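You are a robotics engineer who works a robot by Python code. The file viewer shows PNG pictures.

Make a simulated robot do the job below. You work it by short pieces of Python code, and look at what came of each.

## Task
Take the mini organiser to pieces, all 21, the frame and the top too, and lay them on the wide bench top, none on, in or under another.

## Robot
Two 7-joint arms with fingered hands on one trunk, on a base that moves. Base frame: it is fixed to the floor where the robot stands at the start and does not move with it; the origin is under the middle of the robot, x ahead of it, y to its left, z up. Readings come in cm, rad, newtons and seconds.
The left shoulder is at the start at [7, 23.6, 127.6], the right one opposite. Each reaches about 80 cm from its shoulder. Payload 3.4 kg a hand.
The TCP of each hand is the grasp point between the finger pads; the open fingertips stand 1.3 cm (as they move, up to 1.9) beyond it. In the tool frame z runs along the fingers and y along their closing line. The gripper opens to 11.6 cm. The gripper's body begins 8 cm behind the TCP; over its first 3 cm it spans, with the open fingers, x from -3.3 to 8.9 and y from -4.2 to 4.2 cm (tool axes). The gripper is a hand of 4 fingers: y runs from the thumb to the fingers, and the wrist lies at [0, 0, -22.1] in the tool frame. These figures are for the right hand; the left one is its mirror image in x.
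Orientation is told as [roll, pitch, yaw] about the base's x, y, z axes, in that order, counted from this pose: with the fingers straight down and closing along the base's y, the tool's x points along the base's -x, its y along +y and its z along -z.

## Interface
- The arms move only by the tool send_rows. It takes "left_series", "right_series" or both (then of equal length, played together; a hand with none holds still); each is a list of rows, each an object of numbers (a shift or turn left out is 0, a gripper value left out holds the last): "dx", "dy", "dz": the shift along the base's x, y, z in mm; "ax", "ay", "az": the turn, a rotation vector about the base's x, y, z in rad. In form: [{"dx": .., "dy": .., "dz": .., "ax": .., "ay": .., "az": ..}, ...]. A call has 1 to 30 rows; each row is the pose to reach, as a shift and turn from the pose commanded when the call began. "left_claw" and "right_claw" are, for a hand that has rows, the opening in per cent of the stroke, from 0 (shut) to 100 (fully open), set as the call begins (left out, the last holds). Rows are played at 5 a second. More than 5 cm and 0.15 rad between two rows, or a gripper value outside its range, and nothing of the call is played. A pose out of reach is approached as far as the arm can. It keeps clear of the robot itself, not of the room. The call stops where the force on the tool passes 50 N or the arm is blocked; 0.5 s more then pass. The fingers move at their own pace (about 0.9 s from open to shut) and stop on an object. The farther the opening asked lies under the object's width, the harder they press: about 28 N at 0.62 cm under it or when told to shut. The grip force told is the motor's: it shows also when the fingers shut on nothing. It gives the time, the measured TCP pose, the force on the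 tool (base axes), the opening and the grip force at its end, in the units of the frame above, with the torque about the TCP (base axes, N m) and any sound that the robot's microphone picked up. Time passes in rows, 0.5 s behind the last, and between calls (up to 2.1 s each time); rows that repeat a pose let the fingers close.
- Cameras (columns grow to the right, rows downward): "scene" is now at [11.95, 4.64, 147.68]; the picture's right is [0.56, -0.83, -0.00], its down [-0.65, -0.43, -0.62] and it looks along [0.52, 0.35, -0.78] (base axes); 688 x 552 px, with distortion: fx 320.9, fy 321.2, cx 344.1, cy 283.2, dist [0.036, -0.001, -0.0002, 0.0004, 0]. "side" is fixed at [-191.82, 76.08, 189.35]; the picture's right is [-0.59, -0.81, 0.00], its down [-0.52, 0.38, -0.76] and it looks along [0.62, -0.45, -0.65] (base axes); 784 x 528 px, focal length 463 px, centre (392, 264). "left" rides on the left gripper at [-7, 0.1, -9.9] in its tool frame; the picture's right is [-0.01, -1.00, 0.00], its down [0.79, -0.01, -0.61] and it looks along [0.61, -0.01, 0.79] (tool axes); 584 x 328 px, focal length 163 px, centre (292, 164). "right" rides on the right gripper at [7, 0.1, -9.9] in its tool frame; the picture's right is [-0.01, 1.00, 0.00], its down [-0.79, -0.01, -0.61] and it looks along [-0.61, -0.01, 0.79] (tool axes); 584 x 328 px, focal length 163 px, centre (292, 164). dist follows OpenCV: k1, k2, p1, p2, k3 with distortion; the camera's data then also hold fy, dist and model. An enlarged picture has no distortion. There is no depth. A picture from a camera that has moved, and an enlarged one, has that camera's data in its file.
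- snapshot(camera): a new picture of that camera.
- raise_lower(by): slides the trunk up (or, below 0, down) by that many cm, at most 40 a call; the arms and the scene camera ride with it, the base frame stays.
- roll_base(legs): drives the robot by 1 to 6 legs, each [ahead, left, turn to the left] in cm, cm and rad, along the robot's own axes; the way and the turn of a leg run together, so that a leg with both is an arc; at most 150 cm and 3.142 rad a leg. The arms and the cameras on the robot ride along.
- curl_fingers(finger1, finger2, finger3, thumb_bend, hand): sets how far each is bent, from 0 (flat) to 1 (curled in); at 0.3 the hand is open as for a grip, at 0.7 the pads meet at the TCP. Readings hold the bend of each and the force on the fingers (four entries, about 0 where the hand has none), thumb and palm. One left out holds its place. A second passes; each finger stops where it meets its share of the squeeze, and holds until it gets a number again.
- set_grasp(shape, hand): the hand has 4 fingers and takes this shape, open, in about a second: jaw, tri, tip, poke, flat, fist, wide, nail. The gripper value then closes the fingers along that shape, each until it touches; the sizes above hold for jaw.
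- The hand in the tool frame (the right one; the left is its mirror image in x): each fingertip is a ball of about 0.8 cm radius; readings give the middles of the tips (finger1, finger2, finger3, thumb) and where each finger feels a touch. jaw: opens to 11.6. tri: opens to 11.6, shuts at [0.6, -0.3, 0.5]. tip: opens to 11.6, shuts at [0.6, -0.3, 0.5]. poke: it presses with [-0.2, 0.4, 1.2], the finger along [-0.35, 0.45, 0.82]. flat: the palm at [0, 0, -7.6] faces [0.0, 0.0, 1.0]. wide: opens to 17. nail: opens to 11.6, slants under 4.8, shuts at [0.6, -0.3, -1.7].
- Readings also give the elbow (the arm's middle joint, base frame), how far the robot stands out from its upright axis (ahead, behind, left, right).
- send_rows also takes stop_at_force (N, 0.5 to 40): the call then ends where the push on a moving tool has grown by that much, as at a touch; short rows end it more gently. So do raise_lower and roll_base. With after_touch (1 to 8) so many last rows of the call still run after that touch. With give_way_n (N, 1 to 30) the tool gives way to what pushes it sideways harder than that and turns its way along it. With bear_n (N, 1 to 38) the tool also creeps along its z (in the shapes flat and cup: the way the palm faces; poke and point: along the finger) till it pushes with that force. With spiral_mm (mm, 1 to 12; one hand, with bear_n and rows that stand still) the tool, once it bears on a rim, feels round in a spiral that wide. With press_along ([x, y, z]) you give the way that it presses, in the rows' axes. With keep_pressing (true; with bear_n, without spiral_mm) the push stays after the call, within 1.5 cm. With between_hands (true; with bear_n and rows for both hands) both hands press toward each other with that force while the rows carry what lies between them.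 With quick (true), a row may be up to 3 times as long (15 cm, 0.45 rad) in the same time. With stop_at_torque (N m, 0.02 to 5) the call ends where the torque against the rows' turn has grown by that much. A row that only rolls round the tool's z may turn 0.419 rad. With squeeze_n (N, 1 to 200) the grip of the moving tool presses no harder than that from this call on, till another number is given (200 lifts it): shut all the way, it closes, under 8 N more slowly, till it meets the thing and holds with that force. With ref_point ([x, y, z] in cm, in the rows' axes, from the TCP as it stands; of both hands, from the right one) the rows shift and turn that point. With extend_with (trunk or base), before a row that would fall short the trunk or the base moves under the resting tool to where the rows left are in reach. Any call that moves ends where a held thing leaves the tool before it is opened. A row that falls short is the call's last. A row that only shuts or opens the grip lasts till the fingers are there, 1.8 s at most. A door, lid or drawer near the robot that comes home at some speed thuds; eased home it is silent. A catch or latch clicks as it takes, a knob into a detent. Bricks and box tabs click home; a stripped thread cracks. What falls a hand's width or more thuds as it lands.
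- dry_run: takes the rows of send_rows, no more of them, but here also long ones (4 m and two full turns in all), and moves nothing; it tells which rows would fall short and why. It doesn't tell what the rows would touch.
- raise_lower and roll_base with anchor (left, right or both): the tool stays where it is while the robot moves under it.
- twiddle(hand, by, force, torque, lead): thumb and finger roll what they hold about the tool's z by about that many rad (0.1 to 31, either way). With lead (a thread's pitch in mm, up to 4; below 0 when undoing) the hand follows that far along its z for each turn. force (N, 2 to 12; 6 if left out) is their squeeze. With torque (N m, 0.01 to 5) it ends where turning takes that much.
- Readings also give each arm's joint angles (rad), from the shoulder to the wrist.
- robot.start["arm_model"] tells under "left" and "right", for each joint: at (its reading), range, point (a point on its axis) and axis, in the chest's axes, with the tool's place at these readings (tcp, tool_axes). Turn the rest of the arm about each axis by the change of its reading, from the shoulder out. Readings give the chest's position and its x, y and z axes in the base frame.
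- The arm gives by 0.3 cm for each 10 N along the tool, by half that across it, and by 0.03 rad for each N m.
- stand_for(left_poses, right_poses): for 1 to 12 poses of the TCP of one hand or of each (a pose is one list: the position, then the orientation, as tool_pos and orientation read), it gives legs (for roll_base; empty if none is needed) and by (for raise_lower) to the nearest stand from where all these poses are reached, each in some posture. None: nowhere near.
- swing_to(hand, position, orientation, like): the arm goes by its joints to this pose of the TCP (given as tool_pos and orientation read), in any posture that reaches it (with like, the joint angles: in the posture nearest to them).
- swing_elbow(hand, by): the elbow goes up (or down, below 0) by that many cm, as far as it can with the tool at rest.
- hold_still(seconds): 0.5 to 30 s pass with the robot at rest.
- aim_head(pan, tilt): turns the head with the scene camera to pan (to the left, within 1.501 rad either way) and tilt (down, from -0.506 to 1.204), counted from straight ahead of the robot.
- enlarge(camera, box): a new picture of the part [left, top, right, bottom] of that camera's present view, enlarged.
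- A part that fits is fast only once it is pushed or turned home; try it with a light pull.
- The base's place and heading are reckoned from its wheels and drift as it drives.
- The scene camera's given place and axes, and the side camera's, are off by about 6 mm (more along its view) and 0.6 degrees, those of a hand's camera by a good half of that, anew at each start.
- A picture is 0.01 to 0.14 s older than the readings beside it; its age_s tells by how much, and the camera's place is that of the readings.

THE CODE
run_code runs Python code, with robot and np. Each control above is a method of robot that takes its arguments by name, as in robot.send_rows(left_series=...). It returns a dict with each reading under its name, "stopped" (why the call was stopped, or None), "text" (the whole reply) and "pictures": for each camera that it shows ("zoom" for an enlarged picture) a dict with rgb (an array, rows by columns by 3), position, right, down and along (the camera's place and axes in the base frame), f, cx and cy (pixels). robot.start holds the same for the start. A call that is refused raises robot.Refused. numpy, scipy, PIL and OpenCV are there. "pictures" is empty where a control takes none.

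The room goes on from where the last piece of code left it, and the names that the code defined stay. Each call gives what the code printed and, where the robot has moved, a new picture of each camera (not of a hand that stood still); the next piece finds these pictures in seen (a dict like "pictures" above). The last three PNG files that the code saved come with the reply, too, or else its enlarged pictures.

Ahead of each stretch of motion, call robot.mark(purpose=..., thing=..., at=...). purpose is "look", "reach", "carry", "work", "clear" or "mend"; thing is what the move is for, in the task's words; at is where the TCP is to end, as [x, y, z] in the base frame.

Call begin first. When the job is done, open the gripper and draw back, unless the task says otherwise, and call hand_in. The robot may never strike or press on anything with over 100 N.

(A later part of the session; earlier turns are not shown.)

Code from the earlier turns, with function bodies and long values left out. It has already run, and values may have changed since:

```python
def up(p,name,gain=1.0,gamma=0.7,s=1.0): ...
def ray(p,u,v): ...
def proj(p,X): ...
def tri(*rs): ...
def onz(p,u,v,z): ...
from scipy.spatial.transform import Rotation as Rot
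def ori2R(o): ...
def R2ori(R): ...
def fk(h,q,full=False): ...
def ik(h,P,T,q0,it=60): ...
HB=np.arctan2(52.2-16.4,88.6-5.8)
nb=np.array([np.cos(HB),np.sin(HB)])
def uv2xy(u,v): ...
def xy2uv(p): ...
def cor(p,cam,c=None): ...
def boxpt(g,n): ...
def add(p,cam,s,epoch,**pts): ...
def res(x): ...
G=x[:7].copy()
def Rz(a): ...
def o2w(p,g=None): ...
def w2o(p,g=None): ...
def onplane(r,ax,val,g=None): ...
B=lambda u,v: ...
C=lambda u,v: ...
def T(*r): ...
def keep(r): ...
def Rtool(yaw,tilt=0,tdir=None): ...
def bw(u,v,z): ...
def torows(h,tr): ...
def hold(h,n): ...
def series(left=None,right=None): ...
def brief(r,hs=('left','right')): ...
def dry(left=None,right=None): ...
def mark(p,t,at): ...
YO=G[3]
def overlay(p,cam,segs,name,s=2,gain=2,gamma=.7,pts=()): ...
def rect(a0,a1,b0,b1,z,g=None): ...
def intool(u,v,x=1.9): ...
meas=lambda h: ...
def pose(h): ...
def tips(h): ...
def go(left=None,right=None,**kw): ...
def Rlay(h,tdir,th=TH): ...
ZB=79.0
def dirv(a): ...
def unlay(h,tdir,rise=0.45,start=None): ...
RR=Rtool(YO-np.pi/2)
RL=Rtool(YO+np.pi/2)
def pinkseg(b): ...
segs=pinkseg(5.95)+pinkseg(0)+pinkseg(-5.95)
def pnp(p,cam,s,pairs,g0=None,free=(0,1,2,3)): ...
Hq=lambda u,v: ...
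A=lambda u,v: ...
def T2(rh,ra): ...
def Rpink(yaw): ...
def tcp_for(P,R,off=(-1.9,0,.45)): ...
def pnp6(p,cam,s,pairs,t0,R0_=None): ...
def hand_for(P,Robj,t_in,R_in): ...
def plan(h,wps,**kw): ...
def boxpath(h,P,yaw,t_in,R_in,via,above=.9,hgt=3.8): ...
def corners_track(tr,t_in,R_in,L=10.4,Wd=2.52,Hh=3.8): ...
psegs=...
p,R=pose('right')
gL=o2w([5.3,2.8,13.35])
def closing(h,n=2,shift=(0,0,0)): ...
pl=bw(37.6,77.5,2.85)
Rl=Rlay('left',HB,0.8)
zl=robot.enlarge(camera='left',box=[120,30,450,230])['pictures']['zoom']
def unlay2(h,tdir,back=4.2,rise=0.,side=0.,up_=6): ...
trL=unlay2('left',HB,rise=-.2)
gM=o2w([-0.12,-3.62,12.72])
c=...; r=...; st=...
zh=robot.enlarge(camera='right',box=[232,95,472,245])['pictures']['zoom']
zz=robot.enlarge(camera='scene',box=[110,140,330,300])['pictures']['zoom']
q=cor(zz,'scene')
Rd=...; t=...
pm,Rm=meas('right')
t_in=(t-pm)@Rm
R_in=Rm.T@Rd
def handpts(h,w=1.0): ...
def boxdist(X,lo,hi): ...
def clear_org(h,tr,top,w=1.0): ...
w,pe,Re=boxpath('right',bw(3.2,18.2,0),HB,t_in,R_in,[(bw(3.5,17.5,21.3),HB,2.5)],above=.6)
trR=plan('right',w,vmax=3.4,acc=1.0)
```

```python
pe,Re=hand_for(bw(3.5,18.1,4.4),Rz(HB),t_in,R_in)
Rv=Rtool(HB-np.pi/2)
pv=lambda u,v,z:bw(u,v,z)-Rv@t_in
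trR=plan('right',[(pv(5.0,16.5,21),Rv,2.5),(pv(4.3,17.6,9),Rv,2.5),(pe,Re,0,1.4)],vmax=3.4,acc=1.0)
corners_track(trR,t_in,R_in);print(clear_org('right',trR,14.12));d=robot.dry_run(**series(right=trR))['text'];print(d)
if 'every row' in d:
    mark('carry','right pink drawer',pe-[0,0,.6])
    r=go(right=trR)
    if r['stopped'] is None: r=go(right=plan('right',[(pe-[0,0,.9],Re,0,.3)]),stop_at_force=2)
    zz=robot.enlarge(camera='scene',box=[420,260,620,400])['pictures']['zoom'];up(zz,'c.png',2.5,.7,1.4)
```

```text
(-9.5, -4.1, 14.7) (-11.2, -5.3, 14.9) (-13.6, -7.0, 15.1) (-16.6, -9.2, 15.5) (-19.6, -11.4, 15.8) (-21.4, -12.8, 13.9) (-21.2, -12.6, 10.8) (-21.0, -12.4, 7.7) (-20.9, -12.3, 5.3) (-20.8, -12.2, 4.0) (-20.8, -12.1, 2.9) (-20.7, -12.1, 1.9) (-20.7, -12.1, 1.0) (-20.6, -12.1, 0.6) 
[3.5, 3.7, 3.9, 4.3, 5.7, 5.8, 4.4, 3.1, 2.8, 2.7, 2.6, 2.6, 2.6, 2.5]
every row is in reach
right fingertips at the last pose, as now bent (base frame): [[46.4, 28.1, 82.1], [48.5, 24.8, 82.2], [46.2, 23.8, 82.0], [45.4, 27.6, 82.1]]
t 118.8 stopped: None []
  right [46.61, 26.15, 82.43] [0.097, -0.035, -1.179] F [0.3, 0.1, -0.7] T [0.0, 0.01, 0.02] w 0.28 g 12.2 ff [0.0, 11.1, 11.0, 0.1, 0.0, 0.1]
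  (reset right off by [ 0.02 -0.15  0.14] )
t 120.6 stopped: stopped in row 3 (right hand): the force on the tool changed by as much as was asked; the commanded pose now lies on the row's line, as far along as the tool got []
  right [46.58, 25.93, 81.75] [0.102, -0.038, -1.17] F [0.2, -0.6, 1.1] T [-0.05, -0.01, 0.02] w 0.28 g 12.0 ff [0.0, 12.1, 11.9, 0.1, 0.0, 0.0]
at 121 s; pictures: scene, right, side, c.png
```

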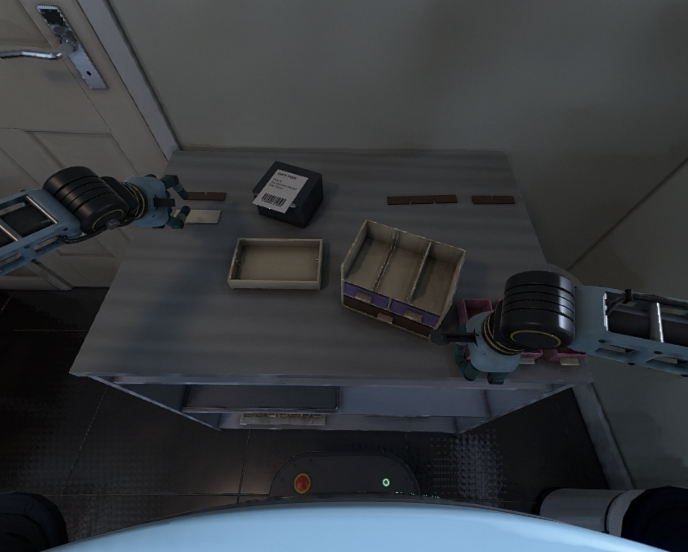

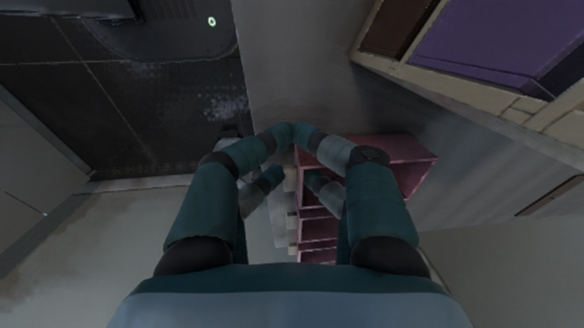

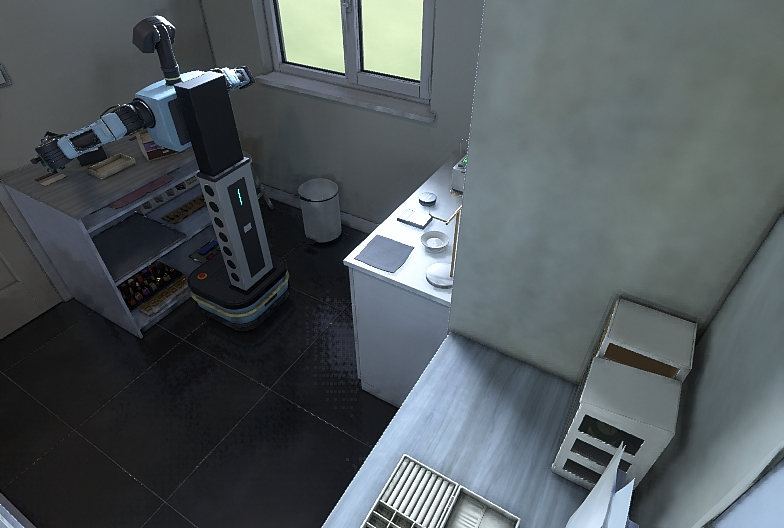

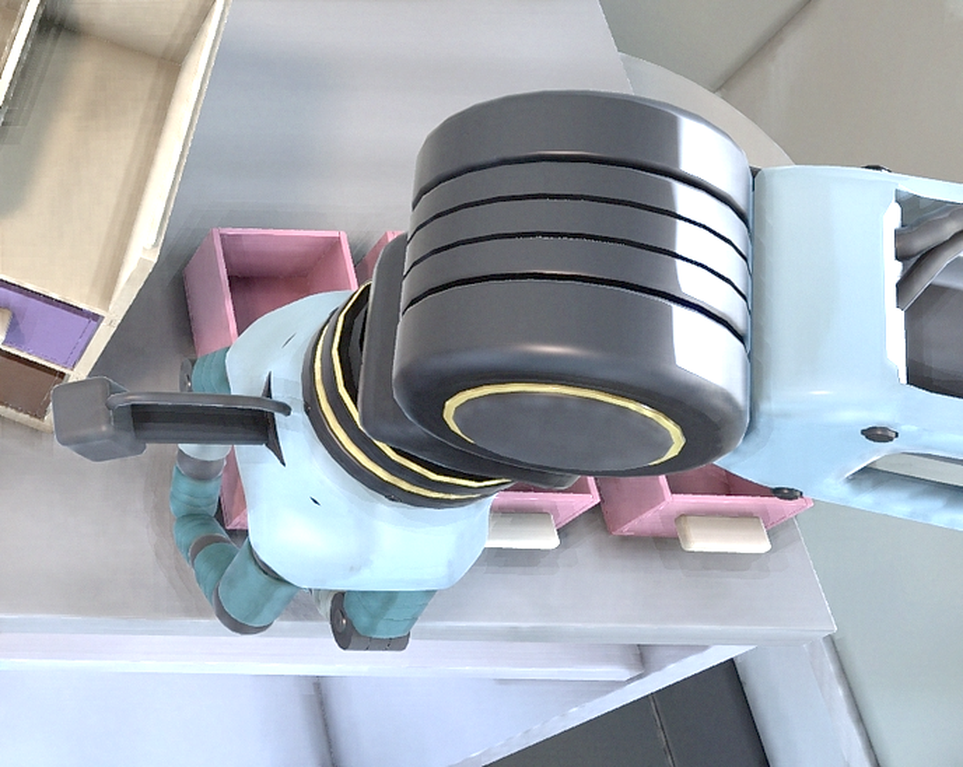

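```python
p,R=pose('right')
trR=[(p+[0,0,.02],R)]+plan('right',[(p+[0,0,4.5]+np.r_[nb,0]*.4,Rv,1.5,1.8),(bw(12,10,13),Rv,0,3.5)])
gL=o2w([5.3,-3.12,13.35])
trL=plan('left',[(bw(25,62,19),Rtool(HB+.9,.35,HB),9),(gL+[0,0,5.5],Rtool(YO),2.5),(gL,Rtool(YO),0,1.2)])
print(clear_org('right',trR,14.12,3),clear_org('left',trL,14.12,2))
d=robot.dry_run(**series(trL,trR))['text'];print(len(trL),d)
if 'every row' in d:
    mark('reach','right partition of the top tier',gL)
    r=go(trL,trR,right_claw=24,left_claw=12)
    zl=robot.enlarge(camera='left',box=[150,30,450,230])['pictures']['zoom'];overlay(zl,'left',psegs,'a.png',1.5,pts=tips('left'))
```

```text
[2.5, 2.5, 2.4, 2.6, 2.6, 4.0, 5.8, 7.6, 8.7, 9.2] [28.9, 27.8, 26.1, 24.3, 22.7, 21.3, 19.7, 16.7, 13.7, 10.6, 7.6, 5.0, 3.5, 3.2, 3.3, 3.3, 3.4, 3.2, 2.2, 1.1, -0.1, -0.8, -0.8]
23 every row is in reach
left fingertips at the last pose, as now bent (base frame): [[54.7, 40.5, 92.0], [50.9, 40.3, 91.9], [51.0, 37.6, 91.9], [54.8, 37.7, 92.0]]
right fingertips at the last pose, as now bent (base frame): [[59.0, 21.8, 91.5], [61.1, 18.6, 91.4], [58.8, 17.6, 91.5], [58.0, 21.4, 91.6]]
t 126.4 stopped: None []
  left [52.88, 39.07, 92.44] [0.002, 0.001, 0.022] F [0.5, 0.8, 0.6] T [0.03, 0.02, 0.0] w 2.16 g 0.1 ff [0.0, 0.0, 0.0, 0.1, 0.1, 0.0]
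  right [59.13, 19.9, 92.02] [-0.003, 0.005, -1.165] F [-0.2, -0.3, 0.0] T [0.03, -0.02, 0.02] w 2.81 g 0.0 ff [0.0, 0.0, 0.1, 0.0, 0.1, 0.1]
at 126 s; pictures: scene, right, left, side, a.png
```

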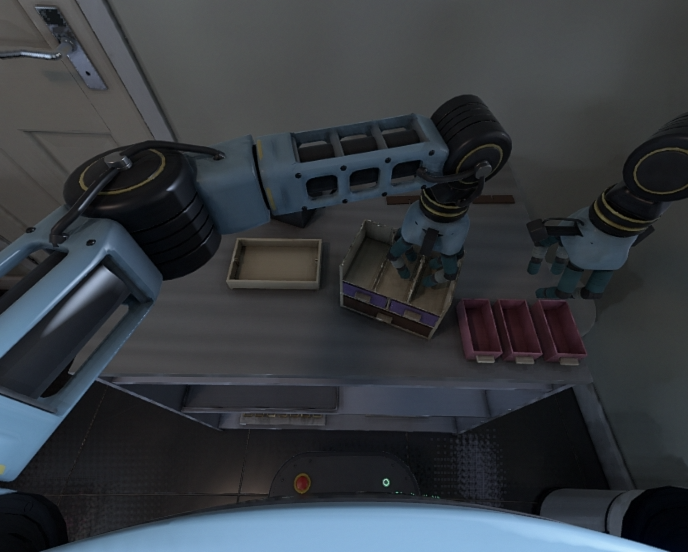

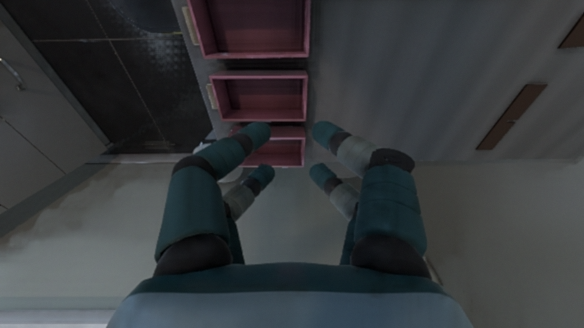

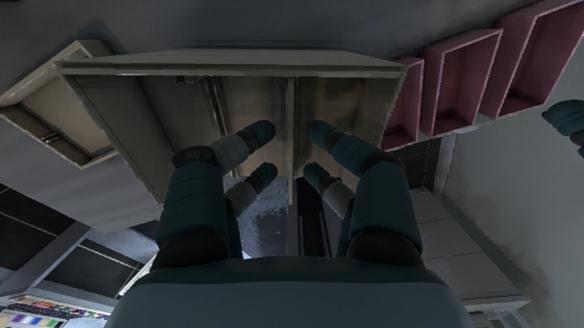

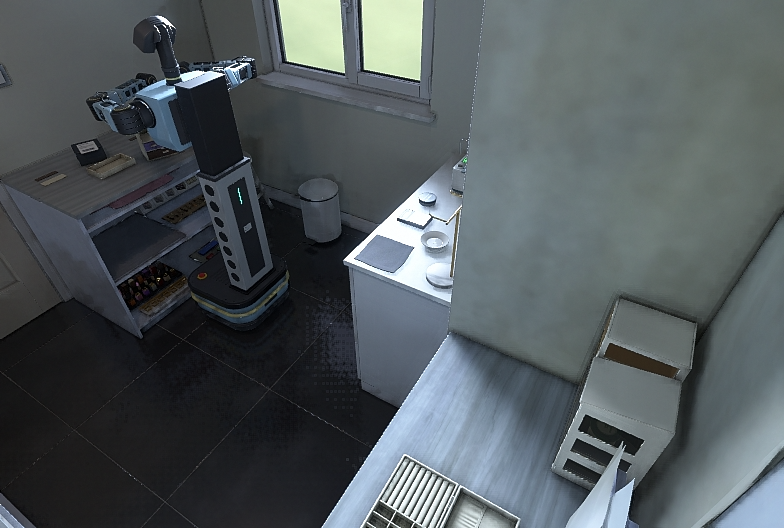

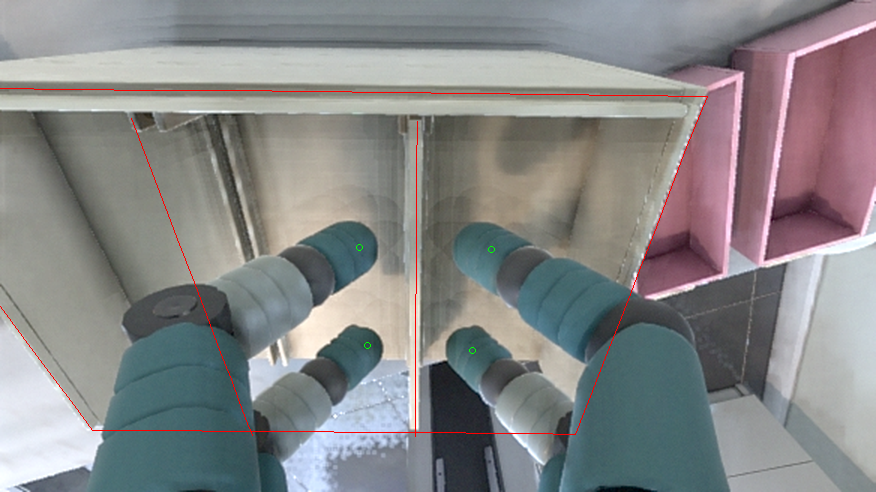

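```python
c,st=closing('left',2)
pl=bw(31.2,78.3,2.7);Rl=Rlay('left',HB,0.8)
trL=c+plan('left',[(st[0]+[0,0,6.6],None,1.2,1.5),(bw(22,64,19.5),Rtool(HB+.85,.3,HB),10),(pl+[0,0,4],Rl,4),(pl,Rl,0,1.3)],start=st)
d=robot.dry_run(**series(trL))['text'];print(len(trL),d)
assert 'every row' in d
mark('carry','right partition of the top tier',pl)
r=go(trL,left_claw=0,squeeze_n=14)
if r['stopped'] is None and r['left_finger forces'][0]>6:
    trL=unlay2('left',HB,rise=-.15)
    mark('clear','right partition of the top tier',trL[-1][0])
    r=go(trL,left_claw=7)
y5=robot.enlarge(camera='scene',box=[325,205,480,345])['pictures']['zoom'];up(y5,'a.png',2.2,.7,1.8)
zz=robot.enlarge(camera='left',box=[150,20,450,230])['pictures']['zoom'];up(zz,'c.png',2.2,.7,1.3)
```

```text
27 every row is in reach
left fingertips at the last pose, as now bent (base frame): [[48.0, 91.4, 80.1], [49.6, 87.9, 80.1], [51.9, 88.9, 82.6], [50.4, 92.4, 82.8]]
t 134.4 stopped: None []
  left [49.6, 90.1, 81.71] [-0.801, 0.005, 1.978] F [-0.2, 0.5, -0.2] T [0.02, -0.02, -0.01] w 0.13 g 13.7 ff [12.0, 13.0, 12.9, 0.0, 11.8, 0.1]
t 136.6 stopped: None []
  left [44.63, 87.86, 87.69] [-0.802, 0.004, 1.977] F [0.7, 0.1, 0.7] T [0.01, -0.01, -0.01] w 1.16 g 0.0 ff [0.1, 0.1, 0.0, 0.0, 0.1, 0.0]
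at 137 s; pictures: scene, left, side, a.png, c.png
```

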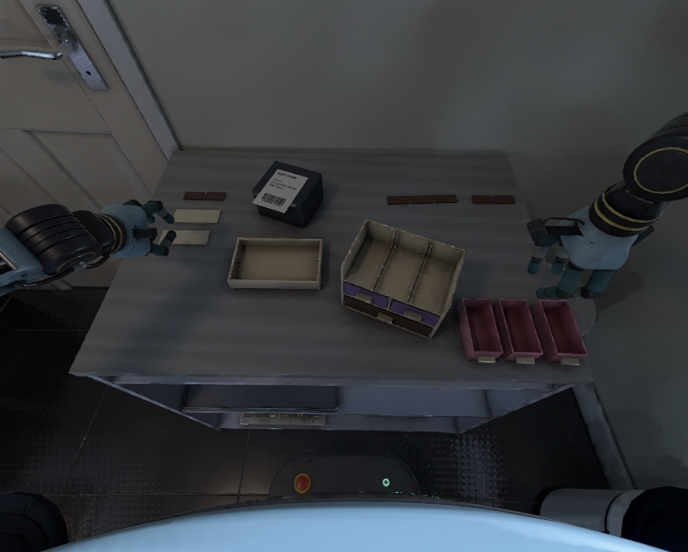

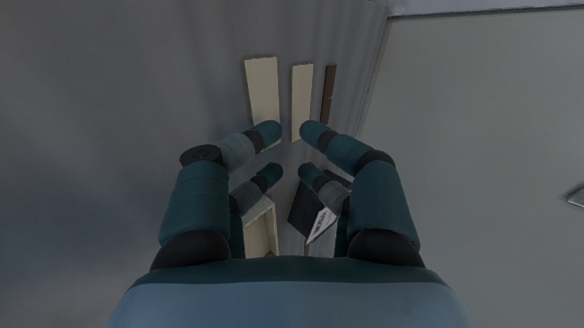

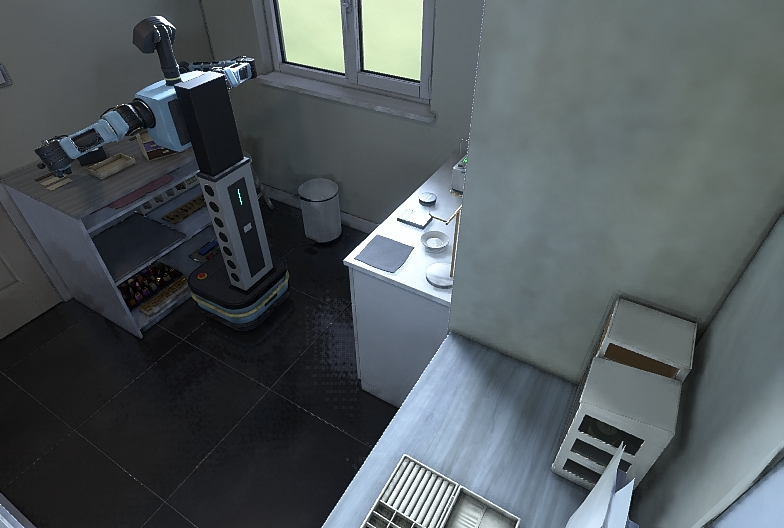

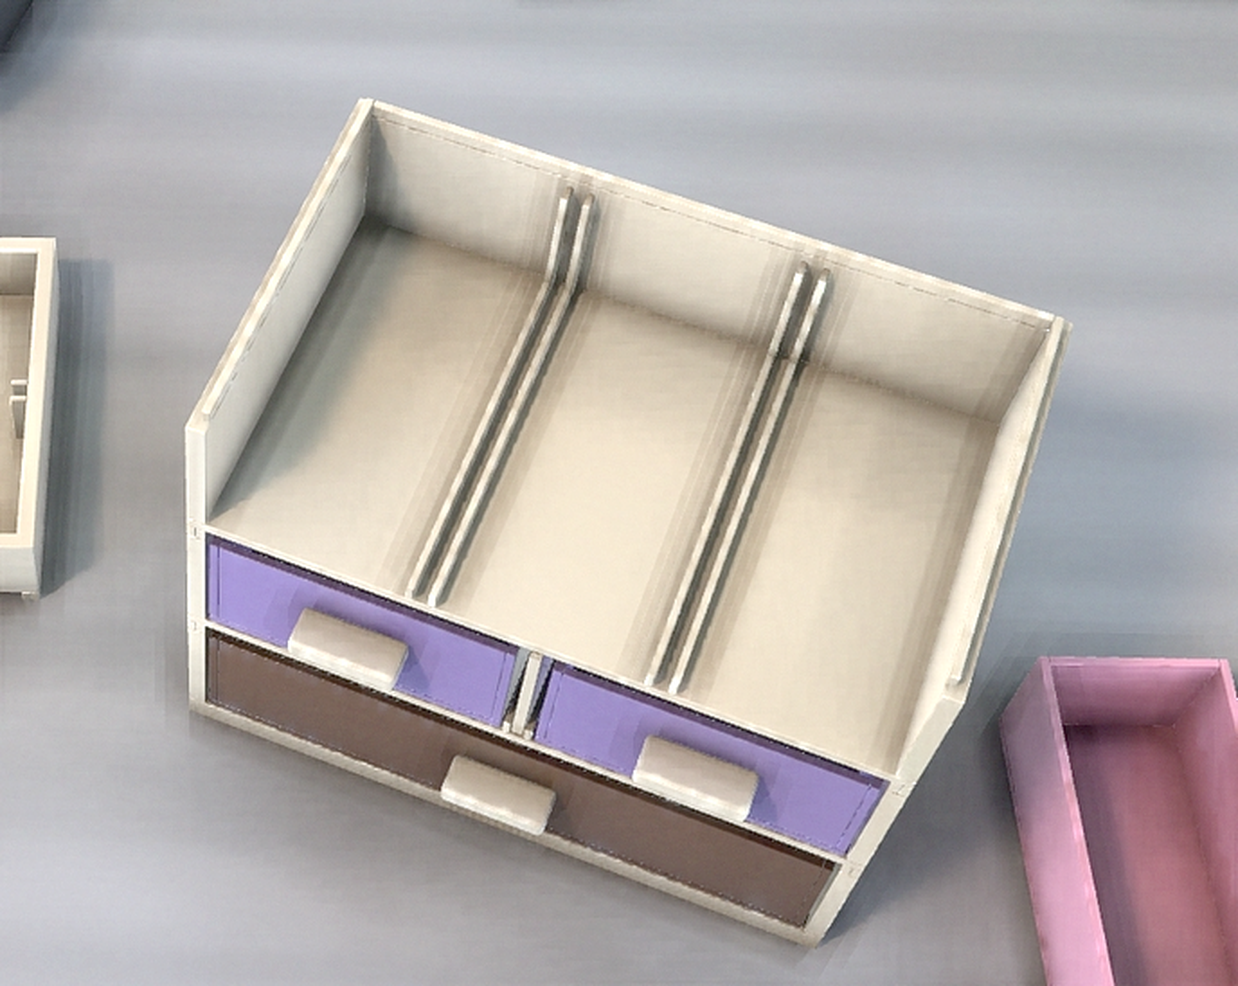

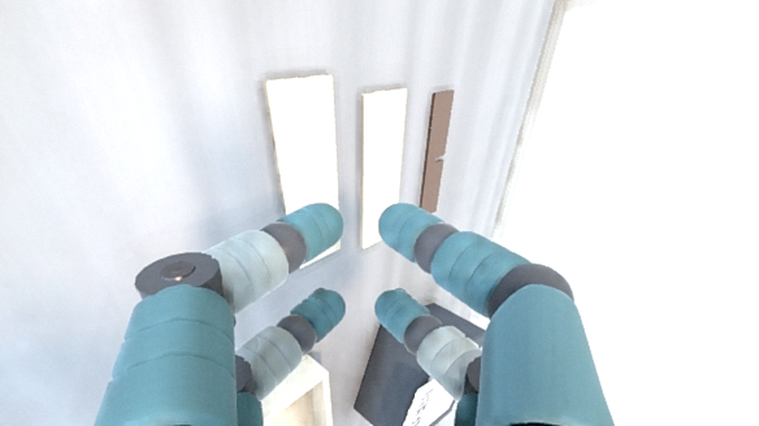

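```python
q=cor(y5,'scene');A=lambda u,v:ray(q,u/1.8,v/1.8)
print('ribs floor front',[onplane(A(*p),2,10.3) for p in[(410,596),(431,603),(651,682),(673,691)]])
print('ribs back',[onplane(A(*p),0,10.15) for p in[(566,195),(587,202),(802,269),(823,276)]])
print('corners',onplane(A(191,708),2,0),onplane(A(817,948),2,0),onplane(A(1073,325),2,13.77),onplane(A(186,428),2,13.77))
q=cor(zz,'left');print('PR',[xy2uv(onz(q,u/1.3,v/1.3,79.3)) for u,v in[(265,80),(333,74)]],'PL',[xy2uv(onz(q,u/1.3,v/1.3,79.3)) for u,v in[(361,94),(407,88)]])
gK=o2w([10.8,-0.12,12.85]);mark('reach','top tier of the frame',gK)
trL=plan('left',[(bw(24,62,19),Rtool(HB+1.4,.35,HB),9),(gK+[0,0,6],RL,2.5),(gK+[0,0,3.2],RL,0,1.6)])
d=robot.dry_run(**series(trL))['text'];print(len(trL),d)
assert 'every row' in d
r=go(trL,left_claw=14);print(w2o(tips('left')))
ksegs=rect(0,11,-9,9,13.77)+[o2w([[10.15,b,13.3],[10.15,b,10]]) for b in(-2.7,2.7)]
zl=robot.enlarge(camera='left',box=[110,10,430,230])['pictures']['zoom'];overlay(zl,'left',ksegs,'a.png',2.2,pts=tips('left'))
```

```text
ribs floor front [array([-0.05,  3.14, 10.3 ]), array([-0.03,  2.62, 10.3 ]), array([-0.01, -2.79, 10.3 ]), array([-0.03, -3.32, 10.3 ])]
ribs back [array([10.15,  3.19, 13.79]), array([10.15,  2.65, 13.78]), array([10.15, -2.75, 13.83]), array([10.15, -3.27, 13.82])]
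corners [0.16 8.99 0.  ] [ 0.16 -9.06  0.  ] [11.09 -9.07 13.77] [ 0.06  8.94 13.77]
PR [array([28.22, 83.6 ]), array([32.31, 83.64])] PL [array([34.4 , 82.59]), array([38.68, 82.6 ])]
16 every row is in reach
left fingertips at the last pose, as now bent (base frame): [[56.9, 44.1, 94.7], [57.0, 40.3, 94.6], [59.8, 40.3, 94.6], [59.7, 44.1, 94.6]]
t 141.1 stopped: None []
  left [58.5, 42.19, 95.21] [0.0, -0.002, 1.591] F [0.0, 0.8, -0.6] T [0.03, 0.01, -0.03] w 2.39 g 0.1 ff [0.0, 0.1, 0.1, 0.0, 0.0, 0.0]
[[ 8.93  1.77 15.7 ]
 [ 8.99 -2.07 15.69]
 [12.93 -2.07 15.67]
 [12.92  1.76 15.64]]
at 141 s; pictures: scene, left, side, a.png
```

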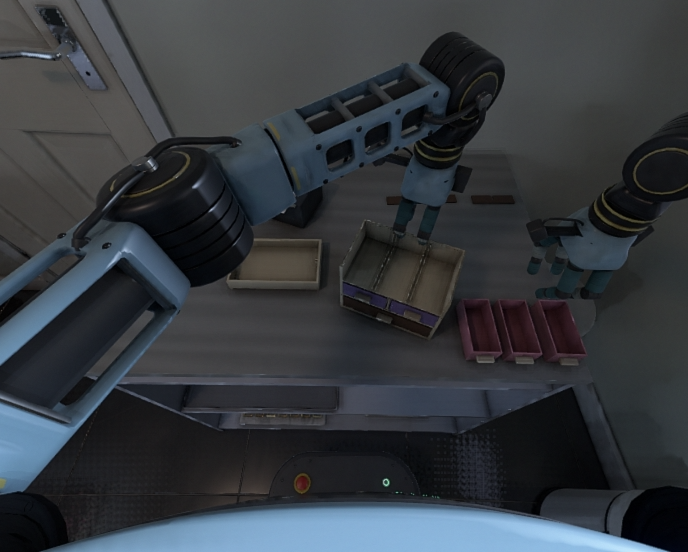

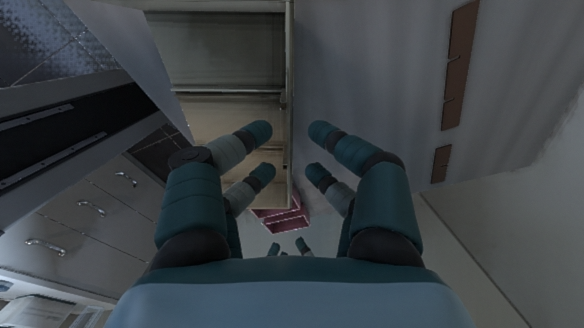

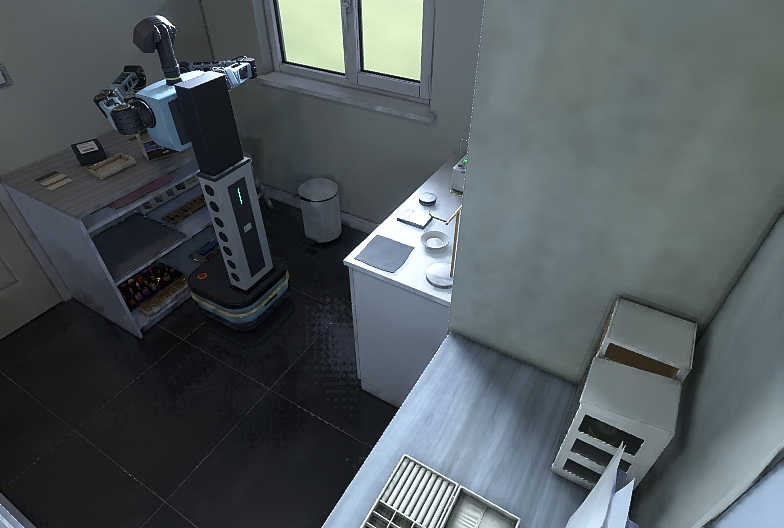

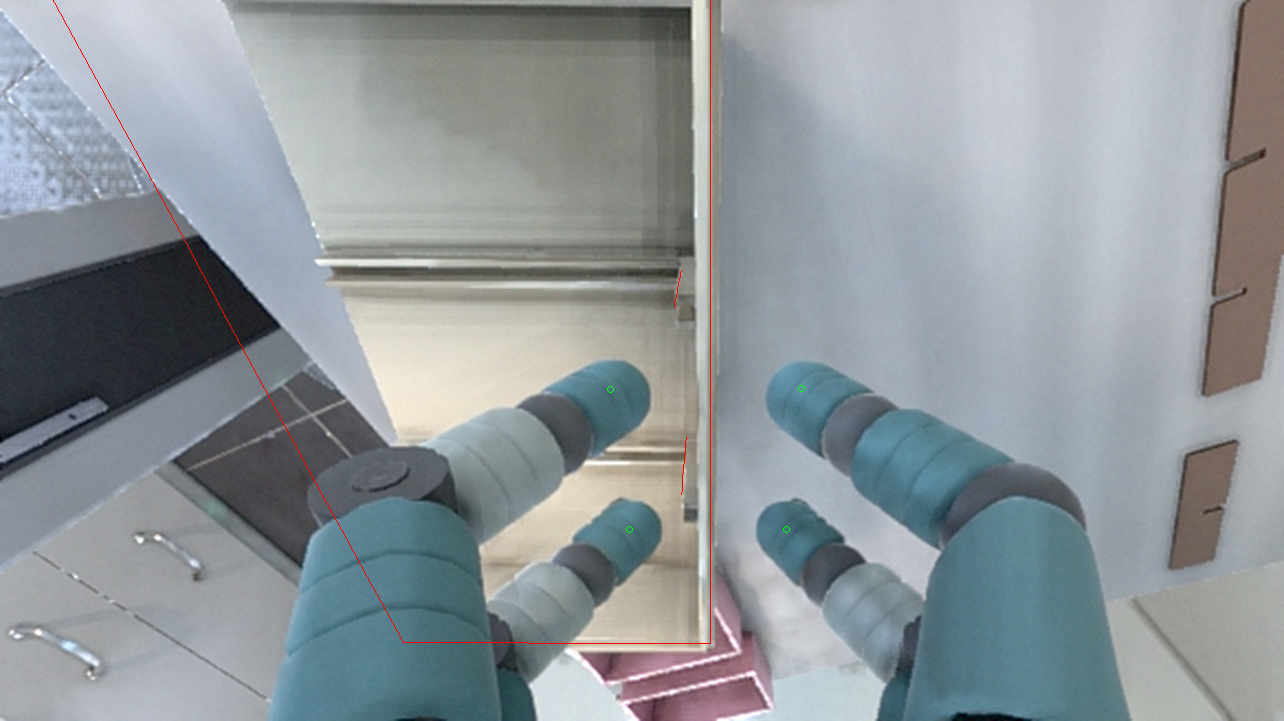

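```python
q=cor(zl,'left');print([onplane(ray(q,u/2.2,v/2.2),2,10.3) for u,v in[(500,263),(500,285),(640,446),(640,459)]])
gK=o2w([10.75,-0.1,12.8])
r=go(plan('left',[(gK,RL,0,1.2)]))
assert r['stopped'] is None and np.linalg.norm(r['left_force'])<3
c,st=closing('left',2)
mark('work','top tier of the frame',st[0]+[0,0,1.3])
r=go(c+plan('left',[(st[0]+[0,0,1.3],None,0,.35)],start=st),left_claw=0,squeeze_n=26);print(r['left_fingertips'],r.get('left_touch'))
zz=robot.enlarge(camera='scene',box=[325,205,480,345])['pictures']['zoom'];overlay(zz,'scene',rect(0,11,-9,9,0)+rect(0,11,-9,9,13.77),'a.png',1.6)
zl=robot.enlarge(camera='right',box=[150,0,450,120])['pictures']['zoom'];up(zl,'b.png',2,.7,1.5)
```

```text
[array([ 5.2 ,  2.94, 10.3 ]), array([ 5.06,  2.36, 10.3 ]), array([ 8.58, -2.87, 10.3 ]), array([ 8.54, -3.39, 10.3 ])]
t 142.4 stopped: None []
  left [58.32, 42.25, 91.79] [0.0, -0.002, 1.591] F [-0.1, 0.3, 0.3] T [0.0, 0.0, -0.02] w 2.39 g 0.2 ff [0.0, 0.0, 0.0, 0.0, 0.0, 0.0]
t 145.2 stopped: None []
  left [58.43, 42.35, 93.13] [-0.004, 0.003, 1.588] F [0.0, -1.8, -6.0] T [-0.14, -0.1, -0.05] w 0.34 g 26.2 ff [24.6, 26.0, 24.9, 0.0, 23.1, 0.0]
[[-1.87, 0.67, 0.41], [1.91, 0.67, 0.45], [1.88, -0.73, 0.42], [-1.85, -0.78, 0.28]] [[-1.97, 0.26, 0.35], [1.98, 0.22, 0.36], [1.9, -0.29, 0.5], [-1.84, -0.32, 0.38]]
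at 145 s; pictures: scene, left, side, a.png, b.png
```

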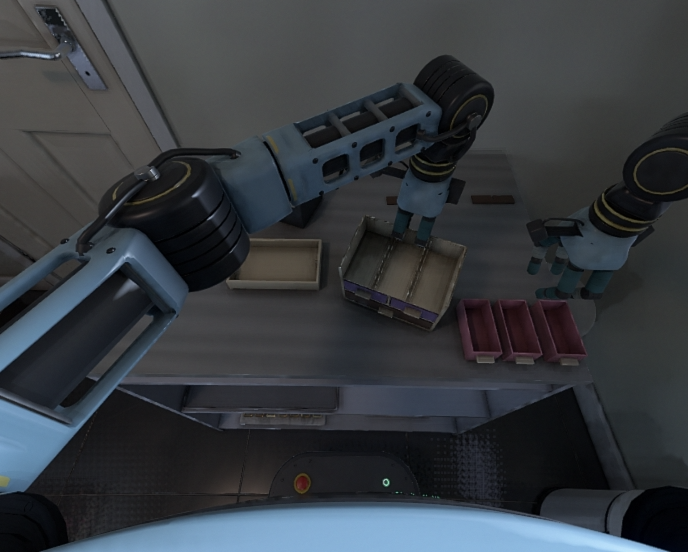

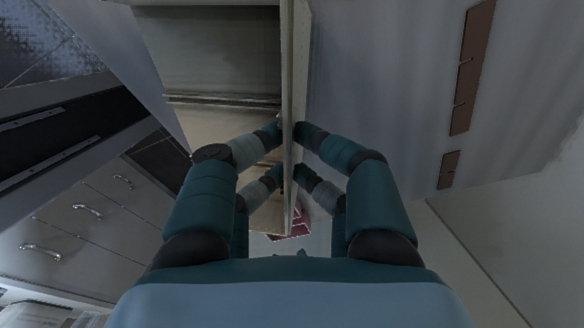

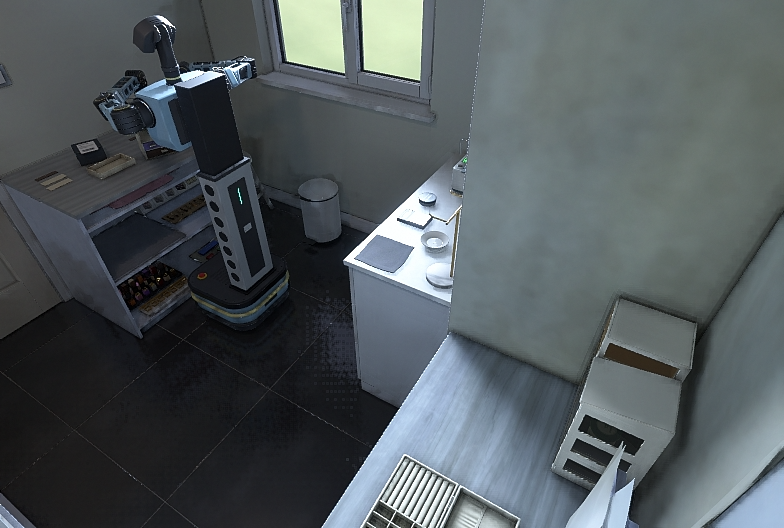

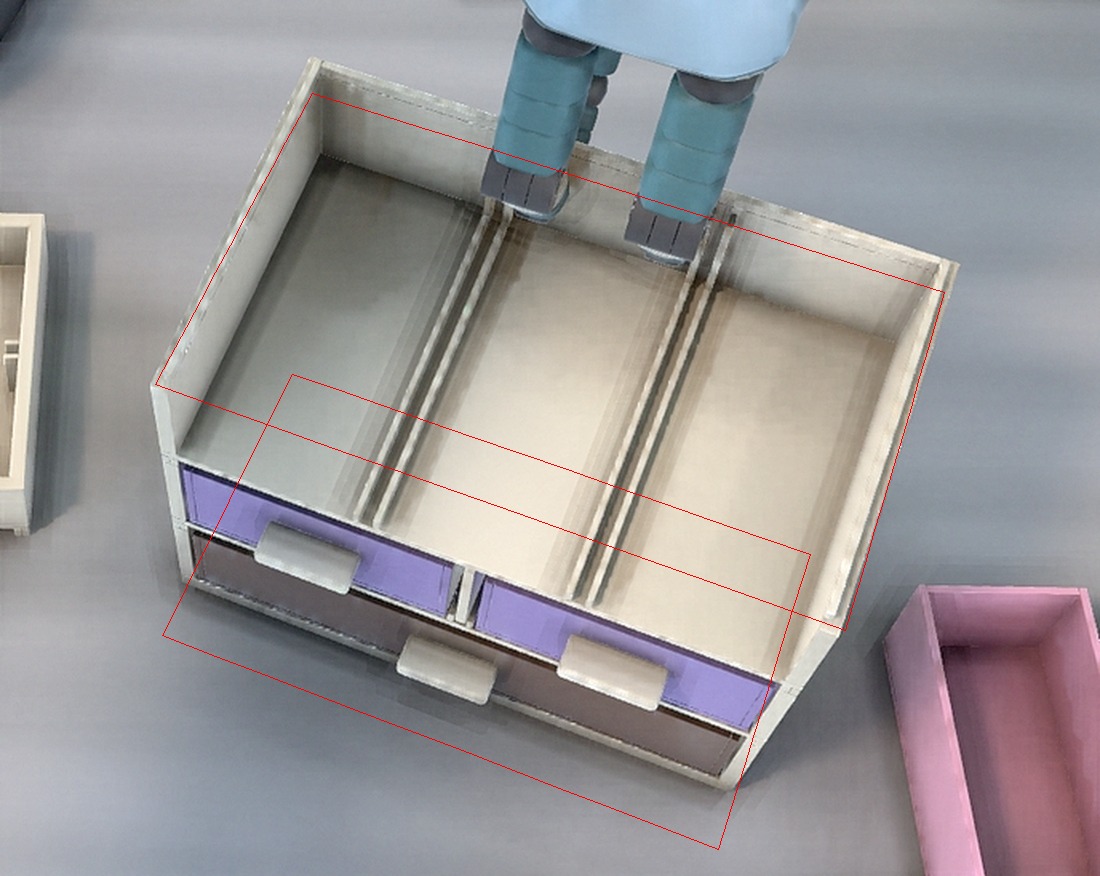

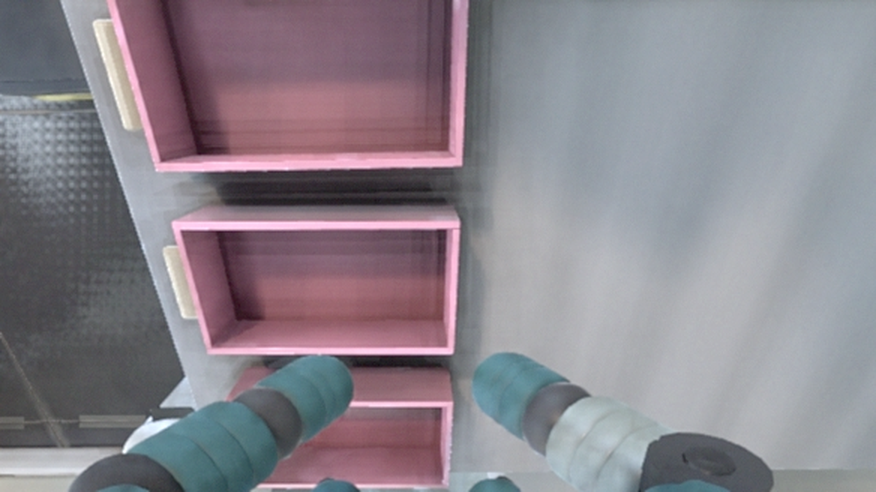

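```python
t,Rs=pnp6(zz,'scene',1.6,[((316,58),(10.75,8.75,14.12)),((960,264),(11,-9,13.77)),((150,388),(0,9,13.77)),((841,631),(0,-9,13.77)),((184,583),(0,9,0)),((733,791),(0,-9,0))],G[:3])
print('front edge',w2o(t))
p,R=pose('left');rel=w2o(p)-w2o(t);print(rel)
tilt=-Rot.from_matrix(Rs).as_euler('xyz')[1]
def rot2(v,a): return np.array([v[0]*np.cos(a)+v[2]*np.sin(a),v[1],-v[0]*np.sin(a)+v[2]*np.cos(a)])
print('tilt',tilt,'grip point when level',rot2(rel,tilt),'move',rot2(rel,tilt)-rel)
```

```text
pose [49.51 42.26 79.14] rpy [ 0.   -0.15  0.02] res [-0.3  1.2 -0.3 -2.7  1.4 -1.5 -0.4  2.4 -0.1  0.2 -0.4  0.4]
front edge [1.95 0.11 0.09]
[ 8.8  -0.21 13.99]
tilt 0.14712863333431425 grip point when level [10.76 -0.21 12.55] move [ 1.96  0.   -1.44]
at 145 s; pictures: none, as the robot has not moved
```

```python
p,R=pose('left')
arc=[(p+Rz(YO)@(rot2(rel,tilt*f)-rel),R) for f in(.1,.3,.55,.78,.93,1.0)]
mark('mend','mini organiser',arc[-1][0])
r=go(arc)
zz=robot.enlarge(camera='scene',box=[325,195,480,335])['pictures']['zoom']
G0=G.copy();G[:2]=t[:2]
overlay(zz,'scene',rect(0,11,-9,9,0)+rect(0,11,-9,9,13.77),'a.png',1.6)
def widepts(h,w):
    s=1 if h=='right' else -1;P=[];y0=w/2+.8;zt=.5-max(0,w-11)*.28;y1=5.95+(w-10.8)*.22;zp=-4.2-max(0,w-11)*.15
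    for x in(-1.9,1.9):
        for y in(-1,1):
            for f,rr in((0,.8),(.34,.82),(.67,.9),(1,1.15)): P.append((x,y*(y0+(y1-y0)*f),zt+(zp-zt)*f,rr))
            P+=[(x,y*(y1+3)/2,(zp-7.6)/2,1.1),(x,y*3,-8.5,1.4),(x,y*3,-11,1.4)]
    P+=[(s*7.3,0,-9.9,1.9),(s*5,0,-12,1.2),(-s*4.5,0,-12,1.9),(-s*4.5,0,-14,1.9),(0,0,-15,4.4),(0,0,-22,5.5)]
    return np.array(P)
def w2b(X): X=np.atleast_2d(X);return np.c_[xy2uv(X),X[:,2]-ZB]
def clr(H,tr,lo,hi,frame): return [round(float((boxdist(frame(p+H[:,:3]@R.T),lo,hi)-H[:,3]).min()),1) for p,R in tr]
def Rside(pdeg): return Rtool(G[3]-np.pi/2,np.radians(90-pdeg),G[3]+np.pi/2)
RH=Rside(32);gH=tcp_for(o2w([5.6,-6.85-.25,5.9]),RH,(1.9,0,.5))
pre=gH-RH[:,2]*6
trR=plan('right',[(pre,RH,2.5),(gH,RH,0,1.3)])
H=widepts('right',14)
print('pinks',clr(H,trR,(2,1.9,0),(14.1,20.8,3.85),w2b));print('stack',clr(H,trR,(0,-9,0),(11,9,14.12),w2o))
H=widepts('right',10.8);print('closed pinks',clr(H,trR[-1:],(2,1.9,0),(14.1,20.8,3.85),w2b));print(np.c_[w2o(gH+H[:,:3]@RH.T),H[:,3]])
dry(right=trR)
```

```text
t 146.9 stopped: None []
  left [60.21, 42.39, 91.82] [0.005, -0.004, 1.59] F [-1.5, -0.1, -0.9] T [-0.13, 0.07, 0.01] w 0.34 g 26.1 ff [24.3, 26.3, 24.8, 0.0, 23.0, 0.0]
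pinks [8.4, 7.9, 7.0, 6.1, 5.2, 4.3, 3.5, 2.8, 2.2, 1.7, 1.7, 1.6, 1.4, 1.1, 1.1]
stack [9.1, 8.7, 8.1, 7.4, 6.7, 6.1, 5.4, 4.8, 4.3, 3.6, 2.7, 1.9, 1.5, 1.1, 1.0]
closed pinks [1.1]
[[ -0.6   -9.11   2.68   0.8 ]
 [ -0.52 -10.47   3.52   0.82]
 [ -0.43 -11.78   4.35   0.9 ]
 [ -0.35 -13.1    5.17   1.15]
 [  1.12 -14.54   6.07   1.1 ]
 [  2.6  -16.75   7.45   1.4 ]
 [  2.6  -18.87   8.77   1.4 ]
 [ 11.8   -9.11   2.68   0.8 ]
 [ 11.71 -10.47   3.52   0.82]
 [ 11.63 -11.78   4.35   0.9 ]
 [ 11.55 -13.1    5.17   1.15]
 [ 10.07 -14.54   6.07   1.1 ]
 [  8.6  -16.75   7.45   1.4 ]
 [  8.6  -18.87   8.77   1.4 ]
 [ -0.6   -7.1    5.9    0.8 ]
 [ -0.52  -8.46   6.75   0.82]
 [ -0.43  -9.77   7.57   0.9 ]
 [ -0.35 -11.09   8.39   1.15]
 [  1.12 -12.53   9.29   1.1 ]
 [  2.6  -14.73  10.67   1.4 ]
 [  2.6  -16.85  11.99   1.4 ]
 [ 11.8   -7.1    5.9    0.8 ]
 [ 11.71  -8.46   6.75   0.82]
 [ 11.63  -9.77   7.57   0.9 ]
 [ 11.55 -11.09   8.39   1.15]
 [ 10.07 -12.53   9.29   1.1 ]
 [  8.6  -14.73  10.67   1.4 ]
 [  8.6  -16.85  11.99   1.4 ]
 [  5.6  -13.06  15.99   1.9 ]
 [  5.6  -16.06  15.15   1.2 ]
 [  5.6  -21.09   7.1    1.9 ]
 [  5.6  -22.79   8.16   1.9 ]
 [  5.6  -21.25  12.5    4.4 ]
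 [  5.6  -27.19  16.21   5.5 ]]
rows 0 15 every row is in reach
right fingertips at the last pose, as now bent (base frame): [[57.5, 35.4, 84.9], [57.5, 33.4, 81.7], [53.1, 33.3, 81.7], [53.1, 35.3, 84.9]]
at 147 s; pictures: scene, left, side, a.png
```

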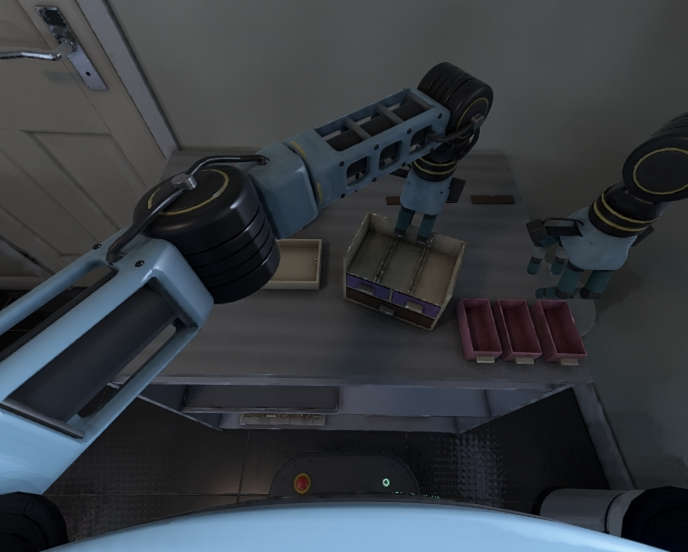

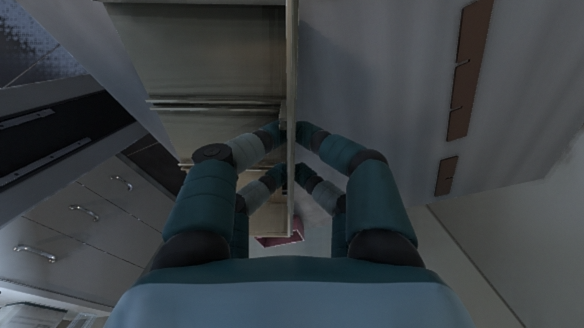

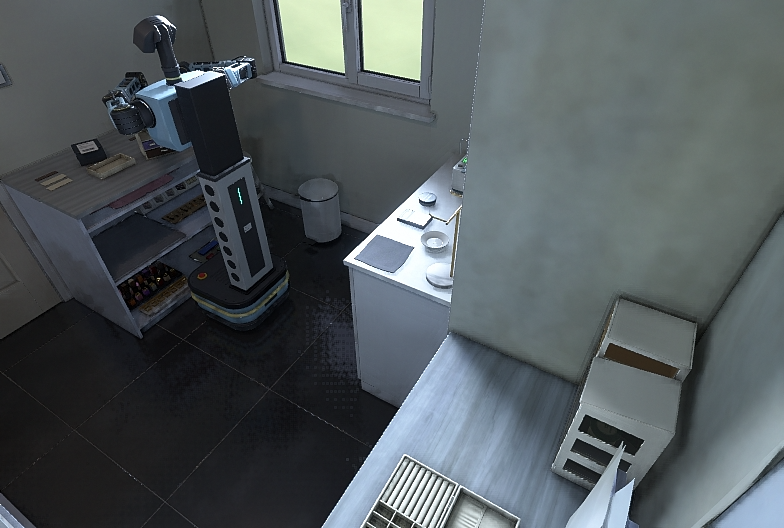

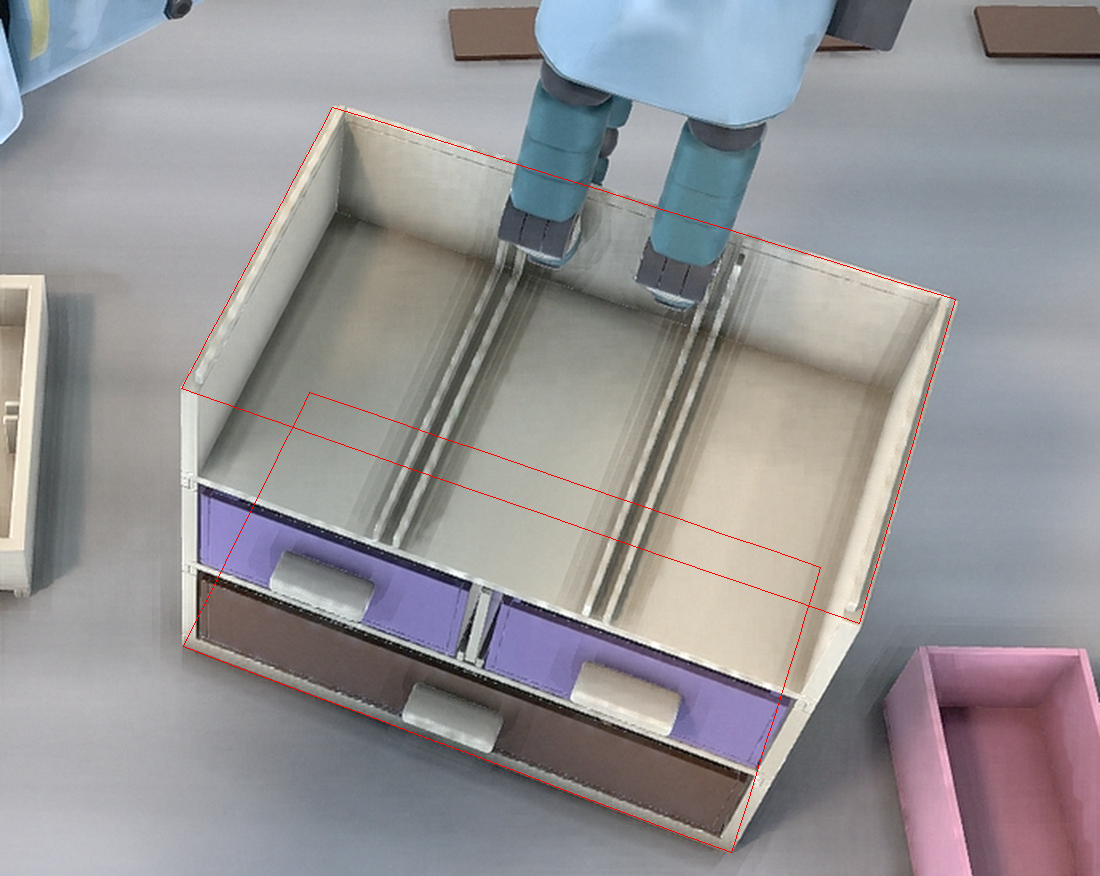

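```python
gH=tcp_for(o2w([5.6,-6.95,6.15]),RH,(1.9,0,.5));pre=gH-RH[:,2]*6
mark('reach','lower tiers of the frame',gH)
r=keep(robot.set_grasp(shape='wide',hand='right'))
trR=plan('right',[(pre,RH,2.5),(gH,RH,0,1.2)])
r=go(right=trR,right_claw=84);print(w2o(tips('right')))
zh=robot.enlarge(camera='right',box=[110,20,480,230])['pictures']['zoom'];overlay(zh,'right',rect(0,11,-9,9,13.77)+rect(0,11,-9,9,9.17)+rect(0,11,-9,9,4.5)+rect(0,11,-9,9,0),'a.png',2,pts=tips('right'))
zz=robot.enlarge(camera='scene',box=[380,200,580,380])['pictures']['zoom'];up(zz,'b.png',2.2,.7,1.6)
```

```text
t 151.3 stopped: None []
  right [55.28, 34.02, 83.96] [-0.002, 1.012, -1.551] F [1.0, 0.0, -0.2] T [-0.03, 0.01, -0.01] w 14.12 g 0.1 ff [0.1, 0.1, 0.1, 0.1, 0.1, 0.1]
[[13.43 -7.64  6.63]
 [13.51 -9.68  3.49]
 [-2.31 -9.63  3.4 ]
 [-2.38 -7.67  6.7 ]]
at 151 s; pictures: scene, right, side, a.png, b.png
```

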